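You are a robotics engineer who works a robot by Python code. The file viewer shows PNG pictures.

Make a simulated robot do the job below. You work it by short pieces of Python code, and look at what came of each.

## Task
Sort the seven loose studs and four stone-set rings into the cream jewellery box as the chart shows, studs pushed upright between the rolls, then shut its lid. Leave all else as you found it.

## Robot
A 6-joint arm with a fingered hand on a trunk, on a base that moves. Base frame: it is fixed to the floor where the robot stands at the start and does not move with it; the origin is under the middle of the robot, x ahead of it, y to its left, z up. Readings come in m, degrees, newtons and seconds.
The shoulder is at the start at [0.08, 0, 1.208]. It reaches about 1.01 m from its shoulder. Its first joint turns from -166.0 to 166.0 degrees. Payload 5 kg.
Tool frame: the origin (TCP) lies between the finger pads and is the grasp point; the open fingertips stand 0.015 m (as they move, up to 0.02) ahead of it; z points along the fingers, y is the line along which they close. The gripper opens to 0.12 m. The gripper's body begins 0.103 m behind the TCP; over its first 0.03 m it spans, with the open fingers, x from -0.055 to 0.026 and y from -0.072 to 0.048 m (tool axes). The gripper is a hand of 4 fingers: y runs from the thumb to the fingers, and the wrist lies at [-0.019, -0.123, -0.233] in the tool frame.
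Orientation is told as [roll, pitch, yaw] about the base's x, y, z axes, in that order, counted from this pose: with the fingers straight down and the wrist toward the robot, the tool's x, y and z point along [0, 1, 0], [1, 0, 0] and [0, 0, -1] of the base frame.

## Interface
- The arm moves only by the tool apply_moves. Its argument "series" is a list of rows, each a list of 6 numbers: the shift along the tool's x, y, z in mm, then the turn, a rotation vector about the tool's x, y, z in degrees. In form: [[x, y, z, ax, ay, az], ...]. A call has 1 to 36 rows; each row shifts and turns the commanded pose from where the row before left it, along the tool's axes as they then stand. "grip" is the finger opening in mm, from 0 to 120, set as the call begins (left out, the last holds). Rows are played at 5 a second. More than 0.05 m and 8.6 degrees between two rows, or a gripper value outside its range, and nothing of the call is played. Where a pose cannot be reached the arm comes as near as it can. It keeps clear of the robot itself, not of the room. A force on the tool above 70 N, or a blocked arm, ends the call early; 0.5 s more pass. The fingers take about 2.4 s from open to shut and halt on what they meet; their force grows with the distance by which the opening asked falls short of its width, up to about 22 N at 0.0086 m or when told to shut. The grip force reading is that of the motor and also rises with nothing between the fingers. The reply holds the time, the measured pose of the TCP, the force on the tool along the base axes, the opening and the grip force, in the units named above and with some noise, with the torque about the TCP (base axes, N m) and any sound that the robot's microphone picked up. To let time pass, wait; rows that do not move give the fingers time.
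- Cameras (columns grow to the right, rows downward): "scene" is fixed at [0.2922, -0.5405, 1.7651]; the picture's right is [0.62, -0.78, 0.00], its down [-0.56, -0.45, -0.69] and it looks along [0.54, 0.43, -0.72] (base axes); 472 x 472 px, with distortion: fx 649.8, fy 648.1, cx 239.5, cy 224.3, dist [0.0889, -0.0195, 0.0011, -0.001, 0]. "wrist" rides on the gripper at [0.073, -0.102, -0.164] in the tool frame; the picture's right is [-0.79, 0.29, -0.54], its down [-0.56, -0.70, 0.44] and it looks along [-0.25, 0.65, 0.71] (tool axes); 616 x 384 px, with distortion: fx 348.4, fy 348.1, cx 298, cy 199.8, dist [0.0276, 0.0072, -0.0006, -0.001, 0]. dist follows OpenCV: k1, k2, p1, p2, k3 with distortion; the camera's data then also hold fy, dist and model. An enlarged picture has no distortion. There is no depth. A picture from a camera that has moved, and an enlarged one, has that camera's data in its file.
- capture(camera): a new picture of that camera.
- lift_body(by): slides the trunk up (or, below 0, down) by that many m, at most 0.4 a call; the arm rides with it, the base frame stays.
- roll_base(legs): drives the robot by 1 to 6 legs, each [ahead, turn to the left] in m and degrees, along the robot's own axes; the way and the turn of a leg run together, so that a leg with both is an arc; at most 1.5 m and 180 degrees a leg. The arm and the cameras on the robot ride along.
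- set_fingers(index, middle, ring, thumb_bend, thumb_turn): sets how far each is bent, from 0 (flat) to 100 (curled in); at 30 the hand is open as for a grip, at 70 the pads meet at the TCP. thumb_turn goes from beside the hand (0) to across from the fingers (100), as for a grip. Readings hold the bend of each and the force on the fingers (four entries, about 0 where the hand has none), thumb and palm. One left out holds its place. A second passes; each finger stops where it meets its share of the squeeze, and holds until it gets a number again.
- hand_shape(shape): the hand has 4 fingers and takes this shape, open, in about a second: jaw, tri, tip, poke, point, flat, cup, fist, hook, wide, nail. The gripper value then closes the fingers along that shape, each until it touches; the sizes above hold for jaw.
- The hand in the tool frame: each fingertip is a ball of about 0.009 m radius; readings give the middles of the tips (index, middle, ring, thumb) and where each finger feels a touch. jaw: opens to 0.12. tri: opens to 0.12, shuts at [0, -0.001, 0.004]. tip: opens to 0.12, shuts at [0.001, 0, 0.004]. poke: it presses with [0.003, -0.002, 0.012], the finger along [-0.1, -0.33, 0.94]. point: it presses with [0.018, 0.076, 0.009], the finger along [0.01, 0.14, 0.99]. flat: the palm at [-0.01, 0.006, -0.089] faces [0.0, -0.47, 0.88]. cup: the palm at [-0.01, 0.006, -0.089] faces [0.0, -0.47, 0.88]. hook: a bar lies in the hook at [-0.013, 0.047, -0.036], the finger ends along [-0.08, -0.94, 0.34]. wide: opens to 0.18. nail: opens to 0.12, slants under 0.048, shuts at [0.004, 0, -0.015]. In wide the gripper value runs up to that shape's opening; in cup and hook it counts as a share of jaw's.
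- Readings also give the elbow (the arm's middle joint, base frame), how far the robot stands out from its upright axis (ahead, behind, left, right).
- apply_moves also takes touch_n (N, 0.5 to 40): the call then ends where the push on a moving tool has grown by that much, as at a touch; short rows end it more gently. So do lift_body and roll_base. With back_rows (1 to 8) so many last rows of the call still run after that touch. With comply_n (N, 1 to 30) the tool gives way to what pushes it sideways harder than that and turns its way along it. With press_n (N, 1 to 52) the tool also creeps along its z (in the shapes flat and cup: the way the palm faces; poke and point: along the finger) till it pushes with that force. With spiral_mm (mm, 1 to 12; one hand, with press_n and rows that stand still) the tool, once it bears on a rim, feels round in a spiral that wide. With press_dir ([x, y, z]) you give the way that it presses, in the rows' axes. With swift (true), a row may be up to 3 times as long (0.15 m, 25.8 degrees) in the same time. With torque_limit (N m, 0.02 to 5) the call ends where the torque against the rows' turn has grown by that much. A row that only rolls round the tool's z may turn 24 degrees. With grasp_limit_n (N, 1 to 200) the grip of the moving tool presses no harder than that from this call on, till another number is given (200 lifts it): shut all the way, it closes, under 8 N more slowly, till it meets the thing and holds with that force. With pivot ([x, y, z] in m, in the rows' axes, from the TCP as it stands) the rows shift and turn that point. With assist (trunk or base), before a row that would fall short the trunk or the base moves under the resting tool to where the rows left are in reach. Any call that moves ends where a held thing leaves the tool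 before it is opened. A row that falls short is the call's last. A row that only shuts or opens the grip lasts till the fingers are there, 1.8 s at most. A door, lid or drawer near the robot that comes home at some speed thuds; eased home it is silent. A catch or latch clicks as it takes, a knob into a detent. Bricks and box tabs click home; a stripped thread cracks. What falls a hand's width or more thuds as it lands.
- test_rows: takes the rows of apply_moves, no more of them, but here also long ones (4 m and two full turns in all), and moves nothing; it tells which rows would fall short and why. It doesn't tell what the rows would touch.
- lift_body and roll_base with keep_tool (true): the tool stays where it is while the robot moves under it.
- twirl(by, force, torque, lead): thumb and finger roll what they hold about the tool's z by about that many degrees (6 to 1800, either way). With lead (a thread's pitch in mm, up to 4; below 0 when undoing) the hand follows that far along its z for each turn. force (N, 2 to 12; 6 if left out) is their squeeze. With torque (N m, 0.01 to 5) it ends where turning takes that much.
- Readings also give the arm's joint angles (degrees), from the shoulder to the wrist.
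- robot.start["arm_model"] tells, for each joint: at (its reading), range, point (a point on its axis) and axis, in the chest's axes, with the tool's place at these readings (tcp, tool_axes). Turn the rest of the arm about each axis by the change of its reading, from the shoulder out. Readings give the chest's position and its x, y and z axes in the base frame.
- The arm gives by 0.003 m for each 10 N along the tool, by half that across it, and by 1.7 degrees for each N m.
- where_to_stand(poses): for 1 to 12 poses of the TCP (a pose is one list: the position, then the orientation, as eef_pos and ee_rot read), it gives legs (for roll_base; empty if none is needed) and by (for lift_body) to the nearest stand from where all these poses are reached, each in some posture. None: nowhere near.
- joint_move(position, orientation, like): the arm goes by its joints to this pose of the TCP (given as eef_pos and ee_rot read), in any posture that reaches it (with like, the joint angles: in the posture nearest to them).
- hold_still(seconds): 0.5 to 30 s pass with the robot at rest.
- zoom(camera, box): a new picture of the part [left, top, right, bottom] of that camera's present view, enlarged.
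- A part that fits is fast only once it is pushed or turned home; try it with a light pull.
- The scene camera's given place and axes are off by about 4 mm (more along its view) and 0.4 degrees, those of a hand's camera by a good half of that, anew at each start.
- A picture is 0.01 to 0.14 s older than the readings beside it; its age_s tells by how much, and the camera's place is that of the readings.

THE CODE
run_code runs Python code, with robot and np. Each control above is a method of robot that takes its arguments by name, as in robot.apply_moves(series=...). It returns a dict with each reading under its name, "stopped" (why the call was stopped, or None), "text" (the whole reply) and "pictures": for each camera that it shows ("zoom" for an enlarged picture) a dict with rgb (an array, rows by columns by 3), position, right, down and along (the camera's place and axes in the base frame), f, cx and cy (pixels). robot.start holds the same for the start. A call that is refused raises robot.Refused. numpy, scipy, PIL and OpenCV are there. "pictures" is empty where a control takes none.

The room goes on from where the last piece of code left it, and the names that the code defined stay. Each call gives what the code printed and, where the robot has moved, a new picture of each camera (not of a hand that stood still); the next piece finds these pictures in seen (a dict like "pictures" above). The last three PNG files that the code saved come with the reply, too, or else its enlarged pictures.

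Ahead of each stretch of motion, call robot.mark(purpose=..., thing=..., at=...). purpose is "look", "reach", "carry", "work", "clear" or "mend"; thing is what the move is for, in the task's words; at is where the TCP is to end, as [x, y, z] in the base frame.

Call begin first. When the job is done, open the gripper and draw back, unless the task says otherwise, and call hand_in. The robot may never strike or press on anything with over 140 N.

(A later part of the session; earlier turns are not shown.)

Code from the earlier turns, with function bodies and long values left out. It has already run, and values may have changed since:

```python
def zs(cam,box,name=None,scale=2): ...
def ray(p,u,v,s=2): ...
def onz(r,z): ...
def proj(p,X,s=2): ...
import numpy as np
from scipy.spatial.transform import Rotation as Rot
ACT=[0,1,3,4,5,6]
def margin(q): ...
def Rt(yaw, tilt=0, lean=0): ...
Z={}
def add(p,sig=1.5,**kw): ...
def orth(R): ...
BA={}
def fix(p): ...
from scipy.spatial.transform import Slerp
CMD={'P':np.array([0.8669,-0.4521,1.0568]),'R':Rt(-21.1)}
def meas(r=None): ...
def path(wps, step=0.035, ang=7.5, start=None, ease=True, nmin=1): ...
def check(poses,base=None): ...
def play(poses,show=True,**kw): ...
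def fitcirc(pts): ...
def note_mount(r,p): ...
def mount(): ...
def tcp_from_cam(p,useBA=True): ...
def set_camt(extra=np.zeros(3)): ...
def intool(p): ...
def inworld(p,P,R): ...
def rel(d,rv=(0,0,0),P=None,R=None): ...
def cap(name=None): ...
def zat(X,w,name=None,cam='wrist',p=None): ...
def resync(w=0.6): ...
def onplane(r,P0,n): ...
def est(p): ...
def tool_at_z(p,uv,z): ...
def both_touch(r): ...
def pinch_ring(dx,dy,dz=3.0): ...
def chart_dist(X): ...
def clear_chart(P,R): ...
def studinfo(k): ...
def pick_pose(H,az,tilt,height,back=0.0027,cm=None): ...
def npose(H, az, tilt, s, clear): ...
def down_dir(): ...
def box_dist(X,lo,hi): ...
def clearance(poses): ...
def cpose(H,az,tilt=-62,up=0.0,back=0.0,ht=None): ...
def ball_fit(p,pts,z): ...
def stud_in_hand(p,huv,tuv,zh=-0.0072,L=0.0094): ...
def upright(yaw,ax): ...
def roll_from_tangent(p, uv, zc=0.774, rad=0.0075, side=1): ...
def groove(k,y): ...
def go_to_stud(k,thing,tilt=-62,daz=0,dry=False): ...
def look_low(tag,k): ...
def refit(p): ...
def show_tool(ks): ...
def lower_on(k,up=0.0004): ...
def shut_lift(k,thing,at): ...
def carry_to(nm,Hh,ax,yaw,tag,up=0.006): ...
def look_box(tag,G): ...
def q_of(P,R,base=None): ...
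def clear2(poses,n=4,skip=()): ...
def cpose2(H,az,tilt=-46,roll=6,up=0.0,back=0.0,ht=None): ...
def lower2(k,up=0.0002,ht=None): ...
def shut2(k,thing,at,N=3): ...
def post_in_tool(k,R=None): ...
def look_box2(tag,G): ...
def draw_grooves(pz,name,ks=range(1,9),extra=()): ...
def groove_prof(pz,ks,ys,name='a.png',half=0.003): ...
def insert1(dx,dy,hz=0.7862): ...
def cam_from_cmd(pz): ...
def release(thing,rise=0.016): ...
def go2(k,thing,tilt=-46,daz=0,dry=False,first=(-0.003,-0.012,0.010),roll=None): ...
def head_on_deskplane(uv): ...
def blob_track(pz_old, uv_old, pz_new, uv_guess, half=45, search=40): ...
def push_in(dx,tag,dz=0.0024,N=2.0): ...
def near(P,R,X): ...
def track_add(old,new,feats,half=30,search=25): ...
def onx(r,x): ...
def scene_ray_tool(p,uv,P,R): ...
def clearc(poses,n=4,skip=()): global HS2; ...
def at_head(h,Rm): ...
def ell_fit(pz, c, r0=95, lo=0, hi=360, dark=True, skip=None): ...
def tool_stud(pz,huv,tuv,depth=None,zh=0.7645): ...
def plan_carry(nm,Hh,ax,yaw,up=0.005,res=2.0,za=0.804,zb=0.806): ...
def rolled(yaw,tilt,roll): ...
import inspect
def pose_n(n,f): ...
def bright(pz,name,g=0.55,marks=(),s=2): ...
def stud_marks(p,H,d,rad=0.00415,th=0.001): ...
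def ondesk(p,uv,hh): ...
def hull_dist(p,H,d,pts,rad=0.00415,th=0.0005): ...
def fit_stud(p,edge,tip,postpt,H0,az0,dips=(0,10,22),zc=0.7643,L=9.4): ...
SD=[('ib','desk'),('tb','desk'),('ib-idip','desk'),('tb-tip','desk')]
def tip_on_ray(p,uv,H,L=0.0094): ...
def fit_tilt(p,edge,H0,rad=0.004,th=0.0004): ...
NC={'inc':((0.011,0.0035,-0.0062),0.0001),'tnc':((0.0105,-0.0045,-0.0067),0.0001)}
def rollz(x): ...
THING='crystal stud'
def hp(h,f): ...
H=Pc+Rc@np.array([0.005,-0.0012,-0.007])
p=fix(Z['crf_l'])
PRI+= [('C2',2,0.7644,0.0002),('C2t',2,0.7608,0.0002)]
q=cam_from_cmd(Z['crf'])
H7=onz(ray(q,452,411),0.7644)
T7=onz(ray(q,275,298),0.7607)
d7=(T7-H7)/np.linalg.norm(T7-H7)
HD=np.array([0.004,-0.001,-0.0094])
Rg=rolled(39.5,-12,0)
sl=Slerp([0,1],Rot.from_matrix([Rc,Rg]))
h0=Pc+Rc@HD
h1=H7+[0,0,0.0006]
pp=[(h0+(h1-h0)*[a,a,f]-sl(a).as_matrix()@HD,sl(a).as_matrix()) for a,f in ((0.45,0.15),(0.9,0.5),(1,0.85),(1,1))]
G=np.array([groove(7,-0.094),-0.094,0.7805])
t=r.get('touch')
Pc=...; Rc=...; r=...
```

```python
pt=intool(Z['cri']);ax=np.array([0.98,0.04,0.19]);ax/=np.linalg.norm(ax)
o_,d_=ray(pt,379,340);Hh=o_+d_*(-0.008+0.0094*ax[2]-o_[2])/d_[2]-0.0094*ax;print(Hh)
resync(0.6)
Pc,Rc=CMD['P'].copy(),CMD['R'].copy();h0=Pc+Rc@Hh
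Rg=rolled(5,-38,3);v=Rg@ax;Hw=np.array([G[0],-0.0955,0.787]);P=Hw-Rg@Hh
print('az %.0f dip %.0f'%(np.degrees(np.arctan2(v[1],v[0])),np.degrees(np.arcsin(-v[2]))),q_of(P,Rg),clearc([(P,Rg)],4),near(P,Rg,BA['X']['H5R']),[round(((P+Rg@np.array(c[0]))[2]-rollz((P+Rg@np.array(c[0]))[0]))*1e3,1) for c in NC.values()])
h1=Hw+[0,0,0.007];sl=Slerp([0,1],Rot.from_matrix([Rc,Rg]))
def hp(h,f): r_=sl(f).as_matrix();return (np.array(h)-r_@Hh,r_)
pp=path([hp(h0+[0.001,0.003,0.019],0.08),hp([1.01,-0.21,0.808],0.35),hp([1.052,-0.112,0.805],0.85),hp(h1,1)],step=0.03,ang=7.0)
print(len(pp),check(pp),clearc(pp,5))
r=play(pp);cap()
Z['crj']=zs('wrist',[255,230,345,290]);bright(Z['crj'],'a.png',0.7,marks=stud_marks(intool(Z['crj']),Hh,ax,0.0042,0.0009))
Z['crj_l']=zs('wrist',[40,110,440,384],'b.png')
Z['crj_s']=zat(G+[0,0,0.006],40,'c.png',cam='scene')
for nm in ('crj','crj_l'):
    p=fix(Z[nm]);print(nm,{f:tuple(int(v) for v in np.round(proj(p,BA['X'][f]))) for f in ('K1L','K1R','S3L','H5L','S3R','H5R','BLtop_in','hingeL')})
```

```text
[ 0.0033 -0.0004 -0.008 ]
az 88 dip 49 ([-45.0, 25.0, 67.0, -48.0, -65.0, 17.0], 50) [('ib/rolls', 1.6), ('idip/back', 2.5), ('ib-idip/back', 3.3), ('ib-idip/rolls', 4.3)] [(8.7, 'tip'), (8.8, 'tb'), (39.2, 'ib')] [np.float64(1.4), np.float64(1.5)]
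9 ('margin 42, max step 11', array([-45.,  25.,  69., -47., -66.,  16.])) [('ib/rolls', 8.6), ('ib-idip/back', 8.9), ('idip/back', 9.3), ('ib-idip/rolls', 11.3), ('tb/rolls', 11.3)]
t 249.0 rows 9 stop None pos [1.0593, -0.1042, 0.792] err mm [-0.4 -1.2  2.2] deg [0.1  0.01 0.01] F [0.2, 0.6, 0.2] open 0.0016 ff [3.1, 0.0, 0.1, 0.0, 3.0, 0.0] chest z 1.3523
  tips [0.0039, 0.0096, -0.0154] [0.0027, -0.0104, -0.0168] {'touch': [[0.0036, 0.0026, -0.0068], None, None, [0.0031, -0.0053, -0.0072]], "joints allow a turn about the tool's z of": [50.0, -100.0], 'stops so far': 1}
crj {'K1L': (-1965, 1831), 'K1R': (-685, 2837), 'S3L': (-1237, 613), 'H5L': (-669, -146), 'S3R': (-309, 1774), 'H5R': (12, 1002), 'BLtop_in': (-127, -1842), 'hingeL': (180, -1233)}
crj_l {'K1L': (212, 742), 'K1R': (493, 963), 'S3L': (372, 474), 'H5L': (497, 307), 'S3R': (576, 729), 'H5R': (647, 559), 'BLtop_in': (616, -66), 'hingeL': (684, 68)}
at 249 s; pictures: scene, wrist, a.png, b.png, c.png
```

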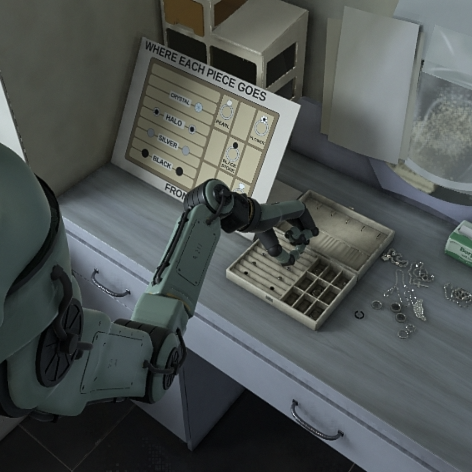

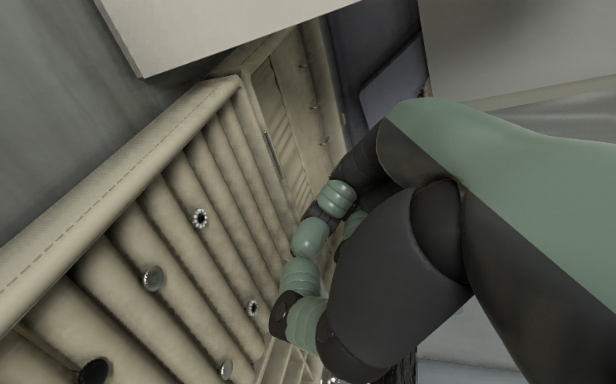

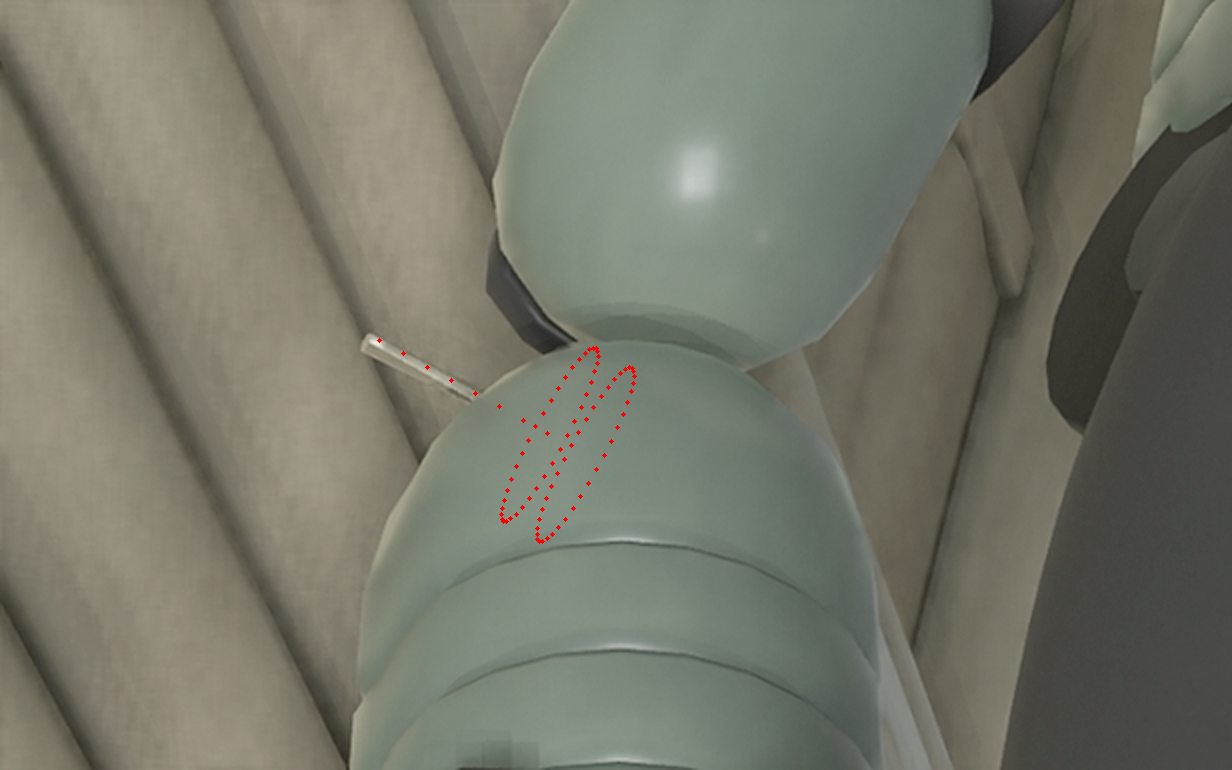

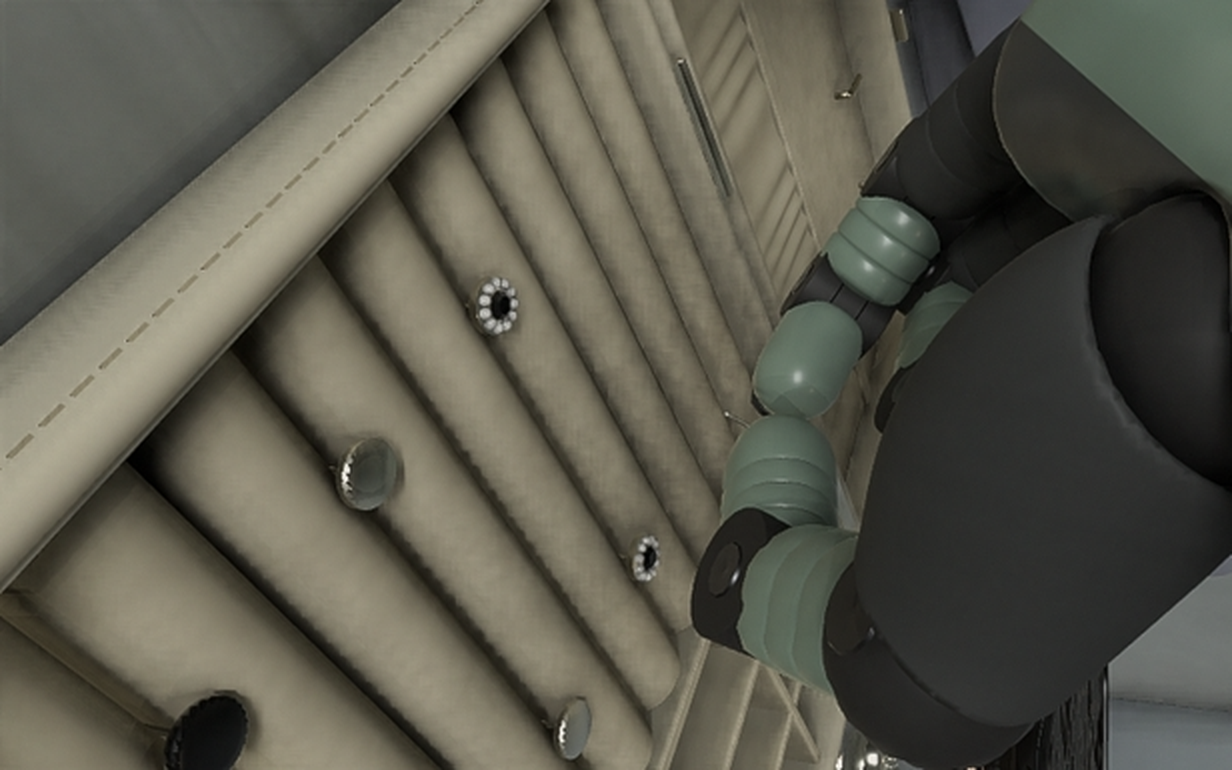

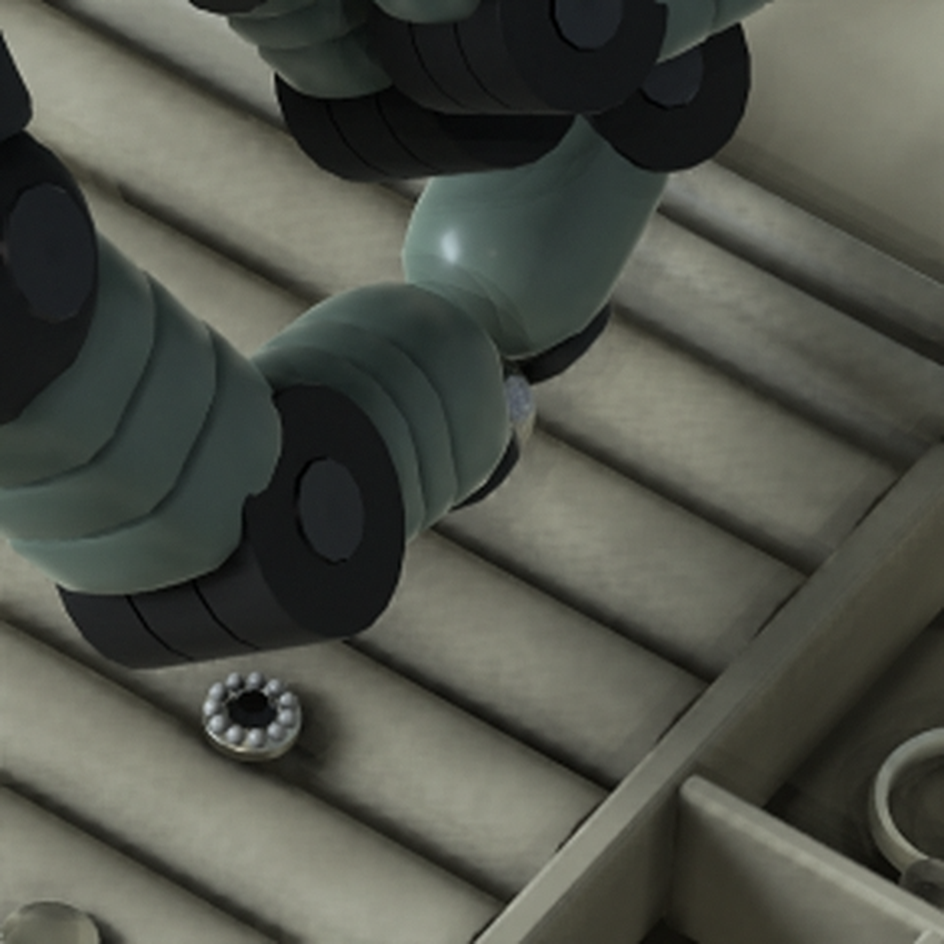

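```python
add(Z['crj_l'],sig=1.5,K1L=(207,738),S3L=(368,474),H5L=(494,306),S3R=(573,728),H5R=(645,559))
add(Z['crj_s'],sig=3,H5R=(253,718))
P_old=CMD['P'].copy();refit(Z['crj']);print('moved',CMD['P']-P_old,meas()[0])
pt=intool(Z['crj'])
for z in (-0.007,-0.008):
    o_,d_=ray(pt,370,343);Hx=o_+d_*(z+0.0094*ax[2]-o_[2])/d_[2]-0.0094*ax;print(Hx,CMD['P']+CMD['R']@Hx,CMD['P']+CMD['R']@(Hx+0.0094*ax),proj(fix(Z['crj_s']),CMD['P']+CMD['R']@Hx))
print('groove',G)
p=fix(Z['crj'])
for uv in ((3,70),(170,400),(345,750)): print('roll 7',roll_from_tangent(p,uv,zc=0.773,side=1),groove(7,-0.09)-0.00765)
for uv in ((212,5),(330,260),(417,465)): print('roll 8',roll_from_tangent(p,uv,zc=0.773,side=1),groove(8,-0.09)-0.00765)
zz=zs('scene',[105,35,305,235],'a.png')
Z['crj_2']=zs('wrist',[130,180,290,340]);draw_grooves(Z['crj_l'],'b.png',ks=[1,3,5,7],extra=[G])
```

```text
['rms 0.5078693913427292']
pose [ 1.0594 -0.1029  0.7918] [-38.   -3.    5.1] noise [ 0.46  0.14 -0.04  0.01 -0.01 -0.02]
moved [-0.0003  0.0001  0.002 ] [ 1.0593 -0.1042  0.792 ]
[ 0.0033 -0.0001 -0.007 ] [ 1.0585 -0.0961  0.7953] [ 1.0587 -0.0899  0.7882] [497.2515 406.0811]
[ 0.0036 -0.0008 -0.008 ] [ 1.0577 -0.0952  0.7958] [ 1.0579 -0.089   0.7887] [484.4371 402.516 ]
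groove [ 1.0584 -0.094   0.7805]
roll 7 [ 1.051  -0.0702] 1.050711
roll 7 [ 1.0516 -0.0912] 1.050711
roll 7 [ 1.0522 -0.1166] 1.050711
roll 8 [ 1.0665 -0.0812] 1.066011
roll 8 [ 1.067  -0.0984] 1.066011
roll 8 [ 1.0669 -0.113 ] 1.066011
at 249 s; pictures: a.png, b.png
```

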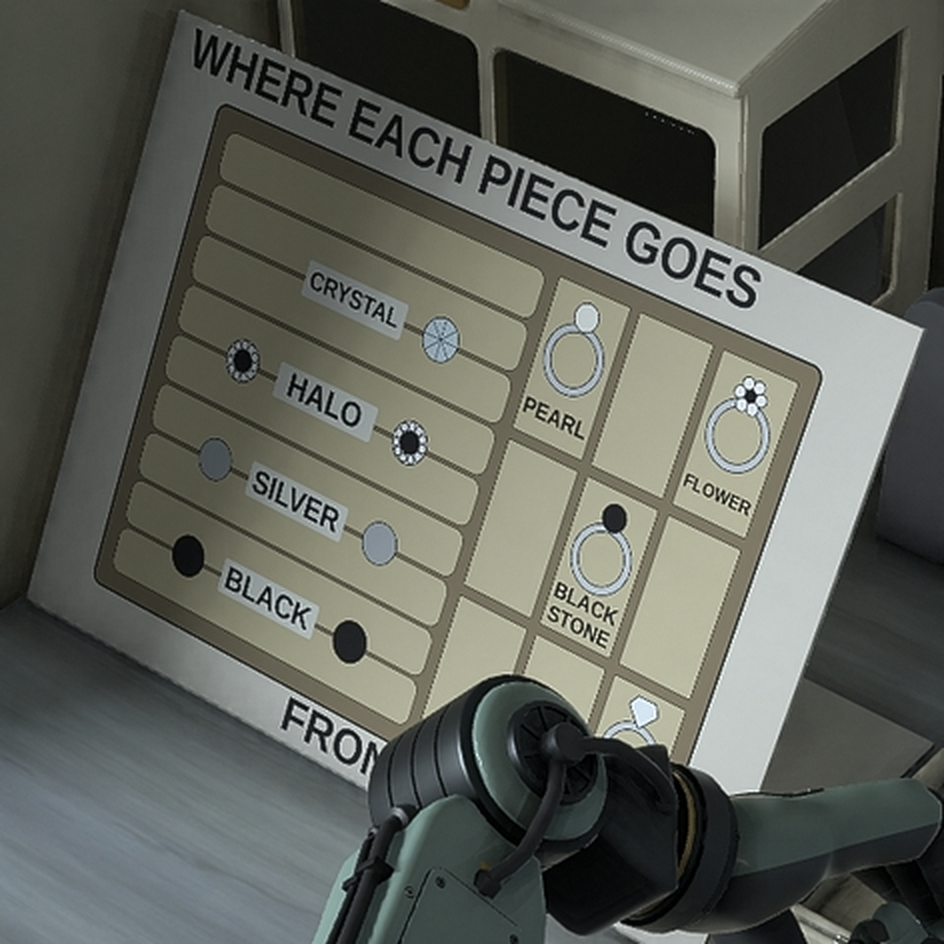

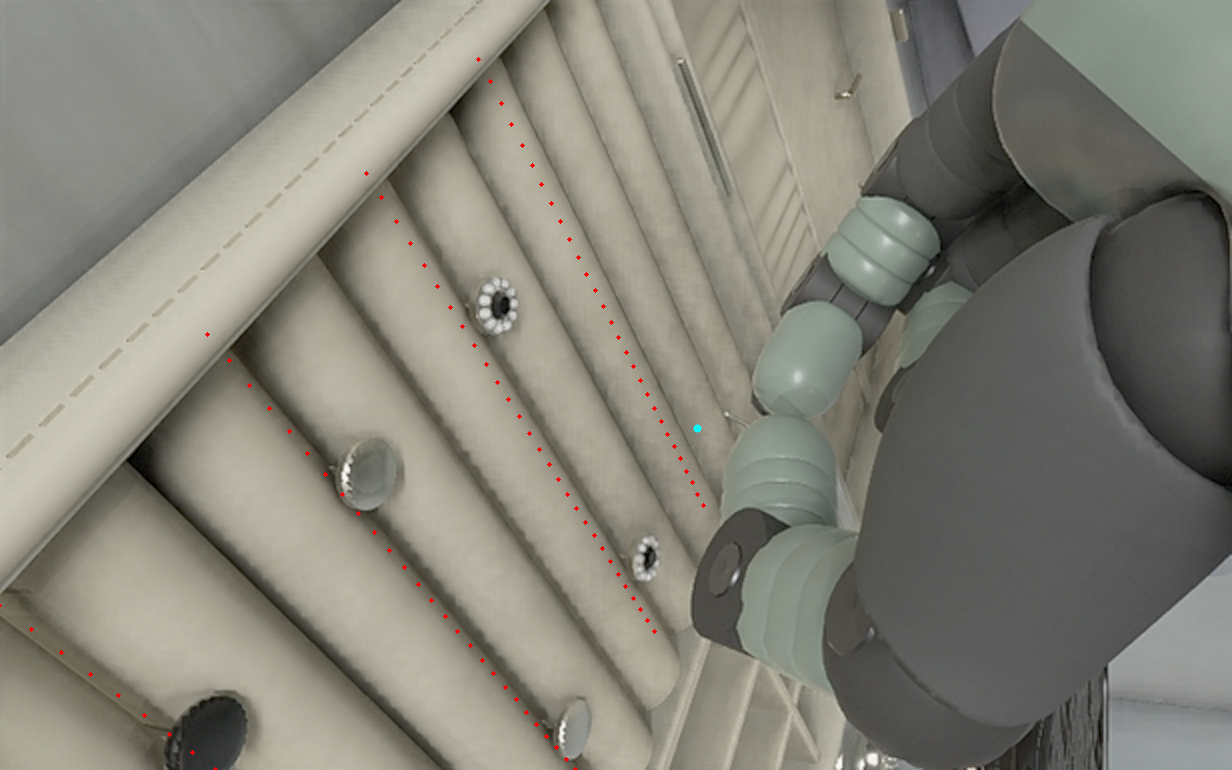

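```python
o_,d_=ray(pt,370,343);Hh=o_+d_*(-0.0072+0.0094*ax[2]-o_[2])/d_[2]-0.0094*ax
Pc,Rc=CMD['P'].copy(),CMD['R'].copy();h0=Pc+Rc@Hh;h1=np.array([1.0581,-0.0945,0.7864]);print(h1-h0)
robot.mark(purpose='work',thing=THING,at=[round(float(v),4) for v in Pc+h1-h0])
r=play([(Pc+(h1-h0)*[a,a,f],Rc) for a,f in ((0.6,0.35),(1,0.72),(1,0.93),(1,1))]);cap()
Z['crk']=zs('wrist',[255,230,345,290]);bright(Z['crk'],'a.png',0.7,marks=stud_marks(intool(Z['crk']),Hh,ax,0.0042,0.0009))
Z['crk_l']=zs('wrist',[40,110,440,384])
Z['crk_s']=zat(G+[0,0,0.006],40,'b.png',cam='scene')
track_add('crj_l','crk_l',['S3L','H5L','S3R','H5R'],half=28,search=14)
P_old=CMD['P'].copy();refit(Z['crk']);print('moved',CMD['P']-P_old,meas()[0])
print(CMD['P']+CMD['R']@Hh,CMD['P']+CMD['R']@(Hh+0.0094*ax),proj(fix(Z['crk_s']),CMD['P']+CMD['R']@Hh))
```

```text
[-0.0002  0.0014 -0.009 ]
t 250.0 rows 4 stop None pos [1.0583, -0.1032, 0.7821] err mm [-0.9 -1.7 -0.7] deg [ 0.13 -0.02 -0.02] F [0.2, -0.3, -0.2] open 0.0016 ff [3.7, 0.0, 0.1, 0.1, 3.1, 0.0] chest z 1.3523
  tips [0.0039, 0.0096, -0.0154] [0.0027, -0.0104, -0.0168] {'touch': [[0.0039, 0.0038, -0.0076], None, None, [0.0029, -0.0048, -0.0074]], "joints allow a turn about the tool's z of": [50.0, -90.0], 'stops so far': 1}
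crk_l {'S3L': (445, 470, 0.94), 'H5L': (560, 301, 0.93), 'S3R': (635, 731, 0.95), 'H5R': (700, 559, 0.38)}
['rms 0.5066221084792519']
pose [ 1.0582 -0.1026  0.7812] [-37.9  -3.    5.1] noise [-0.25  0.42 -0.3  -0.03 -0.01 -0.01]
moved [-0.001  -0.0011 -0.0016] [ 1.0583 -0.1032  0.7821]
[ 1.0571 -0.0956  0.7848] [ 1.0573 -0.0894  0.7778] [475.0668 494.6039]
at 250 s; pictures: scene, wrist, a.png, b.png
```

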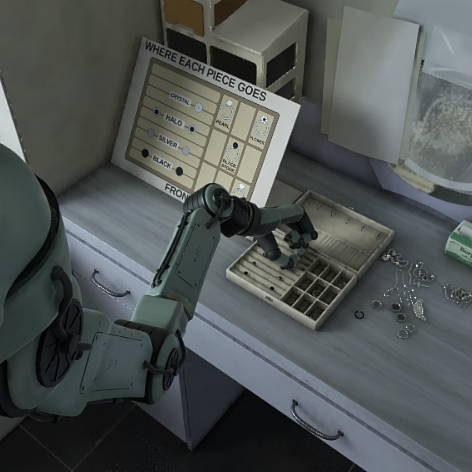

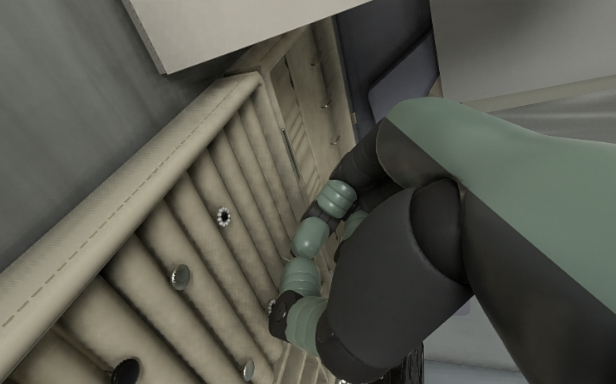

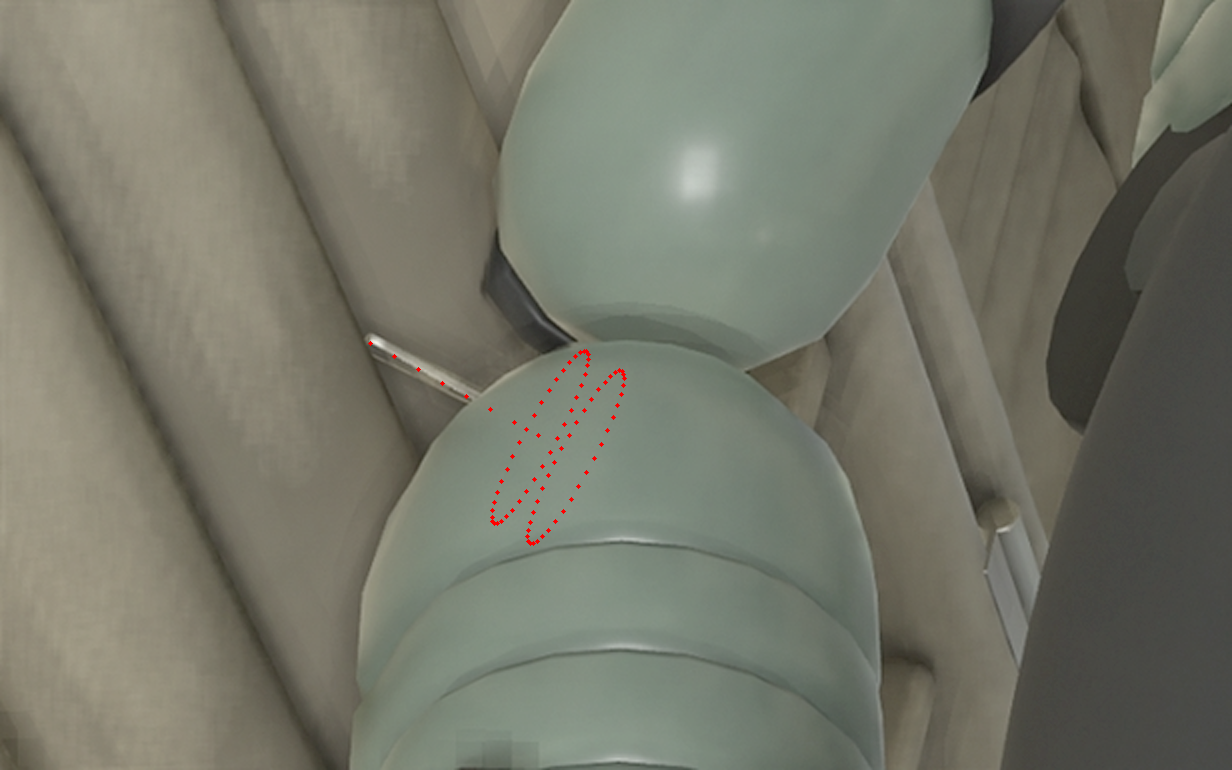

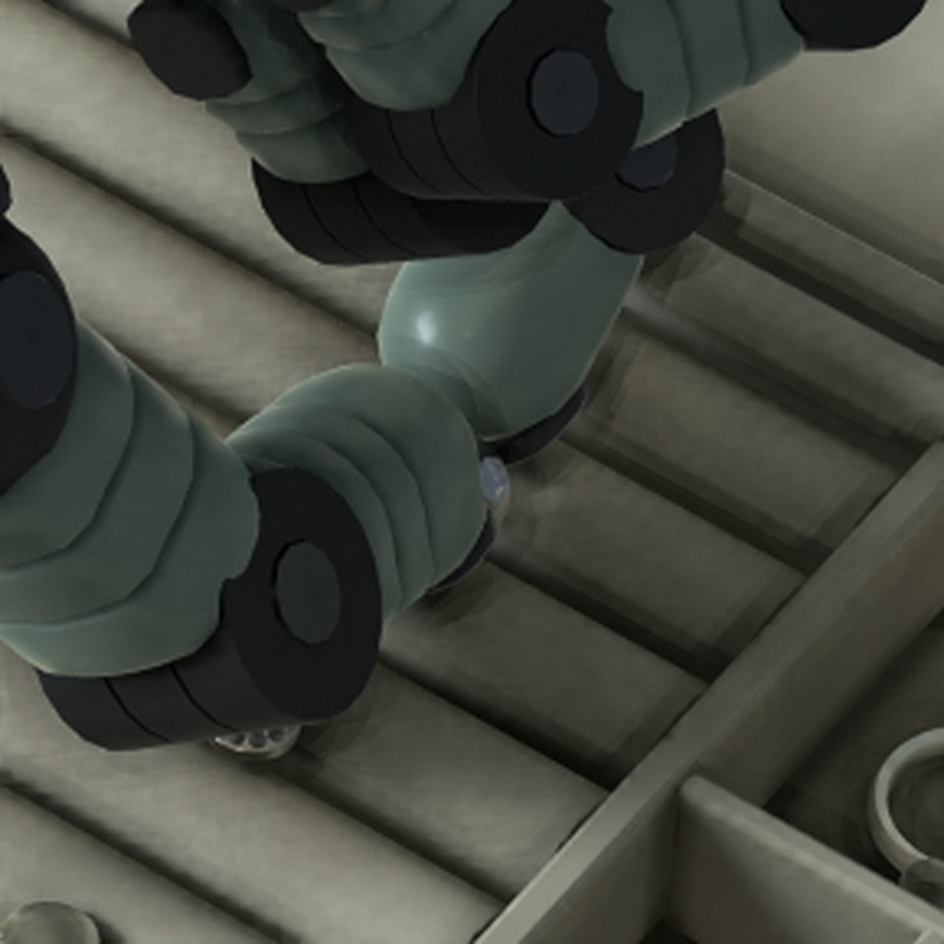

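```python
Pc,Rc=CMD['P'].copy(),CMD['R'].copy()
robot.mark(purpose='clear',thing=THING,at=[round(float(v),4) for v in Pc+[0,0,0.012]])
r=play([(Pc+[dx,0,dz],Rc) for dx,dz in ((0.0004,0.0002),(0.0005,0.0004),(0.0005,0.0008),(0.0005,0.002),(0.0003,0.006),(0,0.012))],grip=7);cap()
Z['crl']=zs('wrist',[255,230,345,290]);bright(Z['crl'],'a.png',0.7)
Z['crl_l']=zs('wrist',[40,110,440,384])
Z['crl_s']=zat(G+[0,0,0.006],40,'b.png',cam='scene')
track_add('crj_l','crl_l',['S3L','H5L','S3R','H5R'],half=28,search=14)
```

```text
t 252.1 rows 6 stop None pos [1.0577, -0.1012, 0.7916] err mm [-0.5  1.4 -1.6] deg [-0.02  0.06  0.13] F [0.0, 0.2, -0.8] open 0.0079 ff [0.1, 0.1, 0.1, 0.0, 0.0, 0.0] chest z 1.3523
  tips [0.0046, 0.0125, -0.0152] [0.0032, -0.0144, -0.0165] {"joints allow a turn about the tool's z of": [50.0, -100.0], 'stops so far': 1}
crl_l {'S3L': (382, 478, 0.97), 'H5L': (504, 312, 0.96), 'S3R': (581, 728, 0.97), 'H5R': (651, 562, 0.94)}
at 252 s; pictures: scene, wrist, a.png, b.png
```

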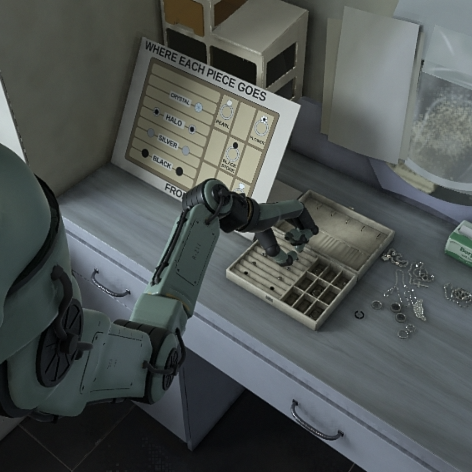

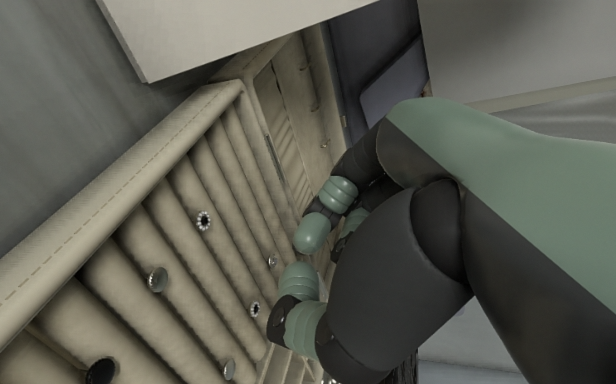

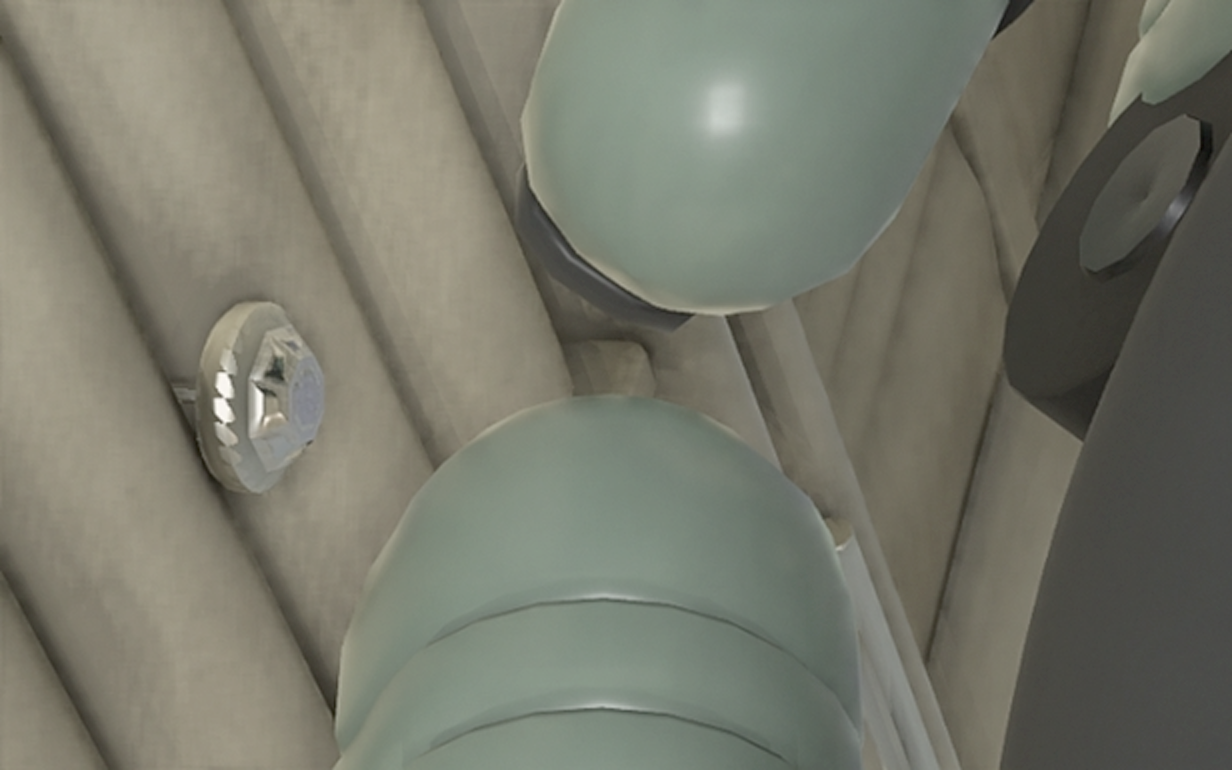

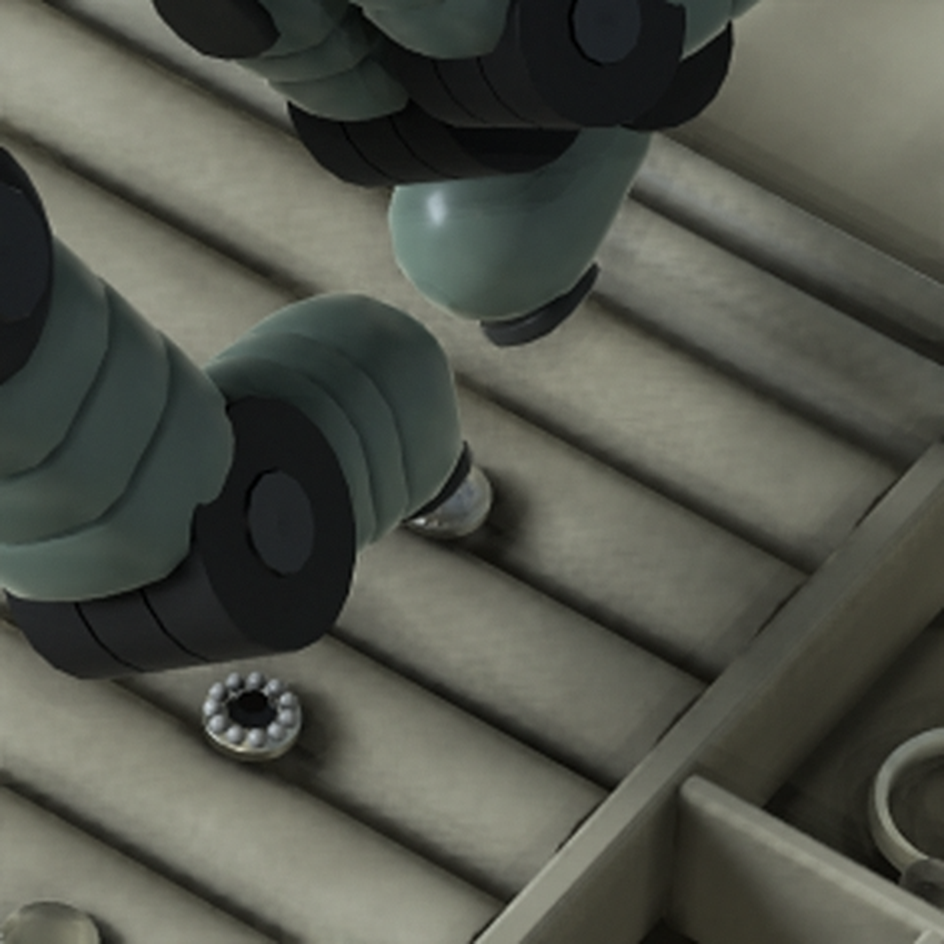

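```python
add(Z['crl'],sig=3,C7R=(250,397));add(Z['crl_s'],sig=4,C7R=(445,500));BA['X']['C7R']=np.array([1.058,-0.093,0.7811])
refit(Z['crl']);print(BA['X']['C7R'],groove(7,BA['X']['C7R'][1]))
Z['crl_3']=zat(BA['X']['C7R'],48);bright(Z['crl_3'],'a.png',0.6,marks=stud_marks(fix(Z['crl_3']),BA['X']['C7R'],[0,0,-1],0.0042,0.0005))
Z['lid_s']=zs('scene',[255,180,405,330],'b.png')
Z['lid_w']=zs('wrist',[200,20,400,220],'c.png')
```

```text
['rms 0.5038167353605223']
pose [ 1.0583 -0.1005  0.7919] [-37.9  -3.    5.2] noise [-1.3  -0.32 -0.06  0.02 -0.07  0.02]
[ 1.0583 -0.0921  0.7807] 1.0583844346541633
at 252 s; pictures: a.png, b.png, c.png
```

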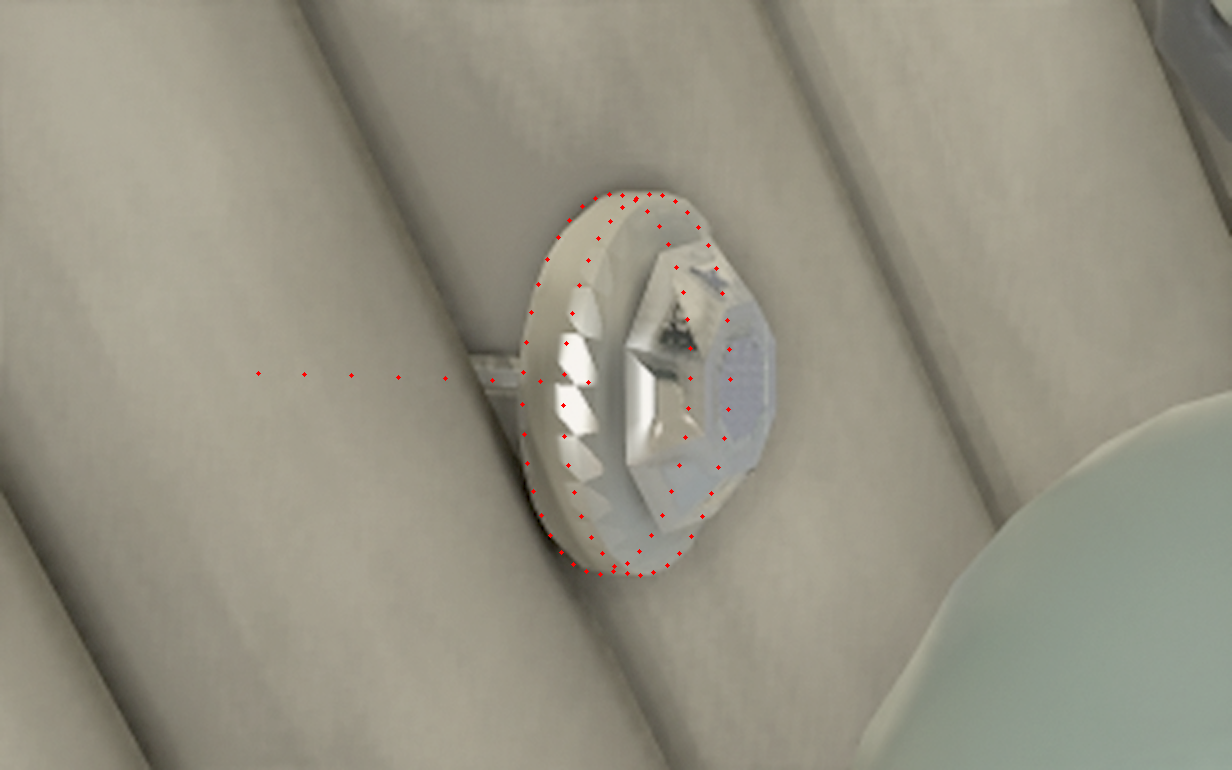

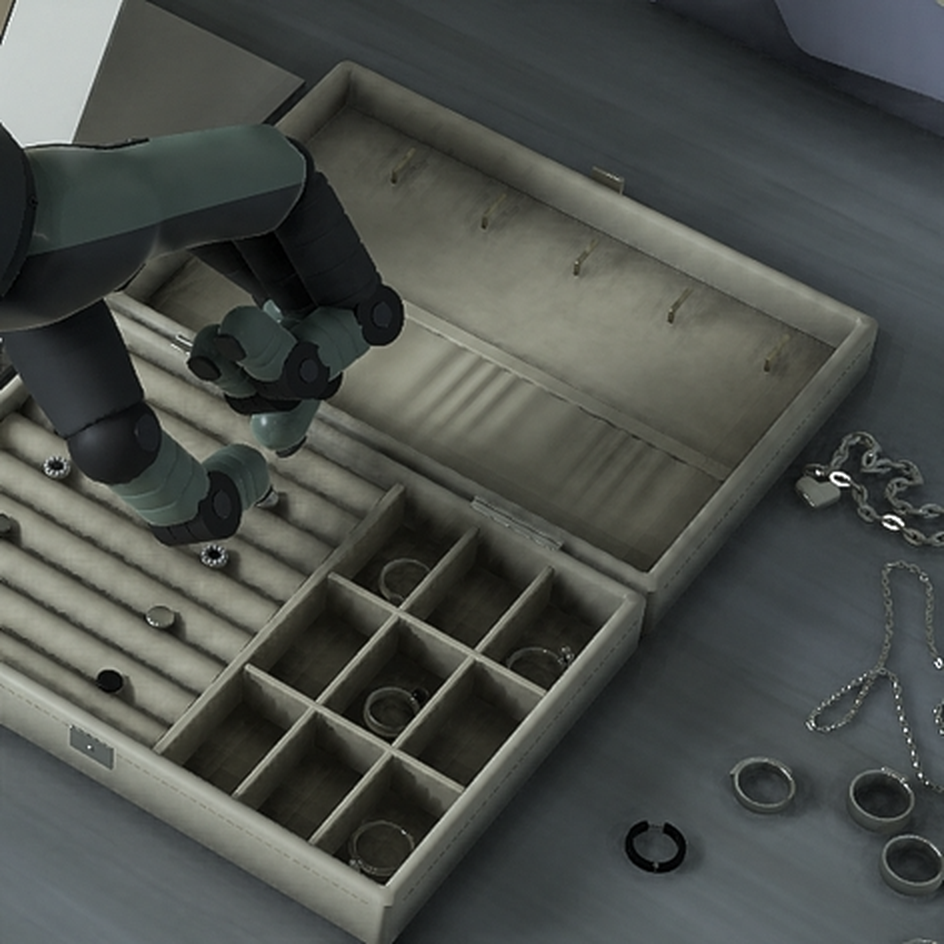

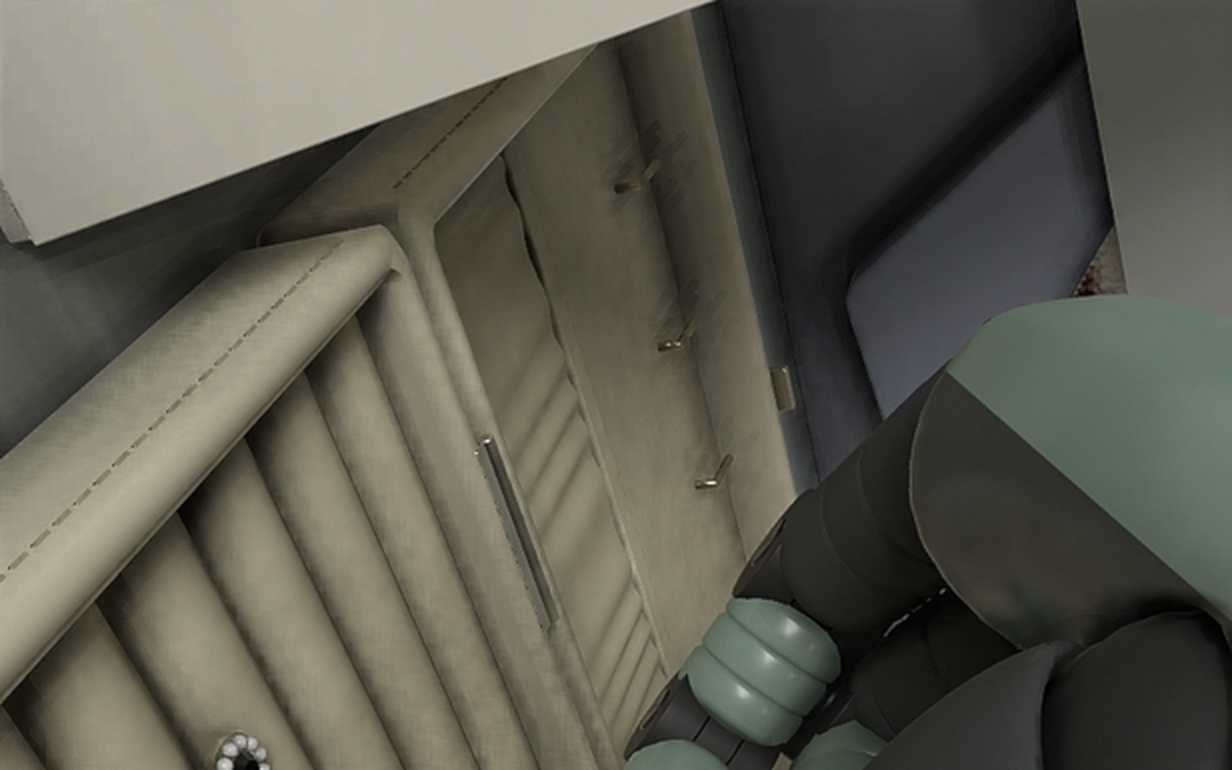

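```python
Z['hR_s']=zat(np.array([1.097,-0.172,0.787]),40,'a.png',cam='scene')
Z['farR_s']=zat(np.array([1.235,-0.19,0.78]),50,'b.png',cam='scene')
Z['hL_w']=zat(np.array([1.095,-0.045,0.787]),90,'c.png')
for j in robot.start['arm_model']['joints'] if 'joints' in robot.start['arm_model'] else []: print(j.get('range'),j.get('point'),j.get('axis'))
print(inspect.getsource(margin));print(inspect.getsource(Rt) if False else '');print(ACT)
print(robot.start['arm_model'])
```

```text
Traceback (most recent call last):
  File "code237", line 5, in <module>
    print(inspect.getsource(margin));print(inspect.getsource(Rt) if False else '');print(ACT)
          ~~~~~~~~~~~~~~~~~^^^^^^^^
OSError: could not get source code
at 252 s; pictures: a.png, b.png, c.png
```

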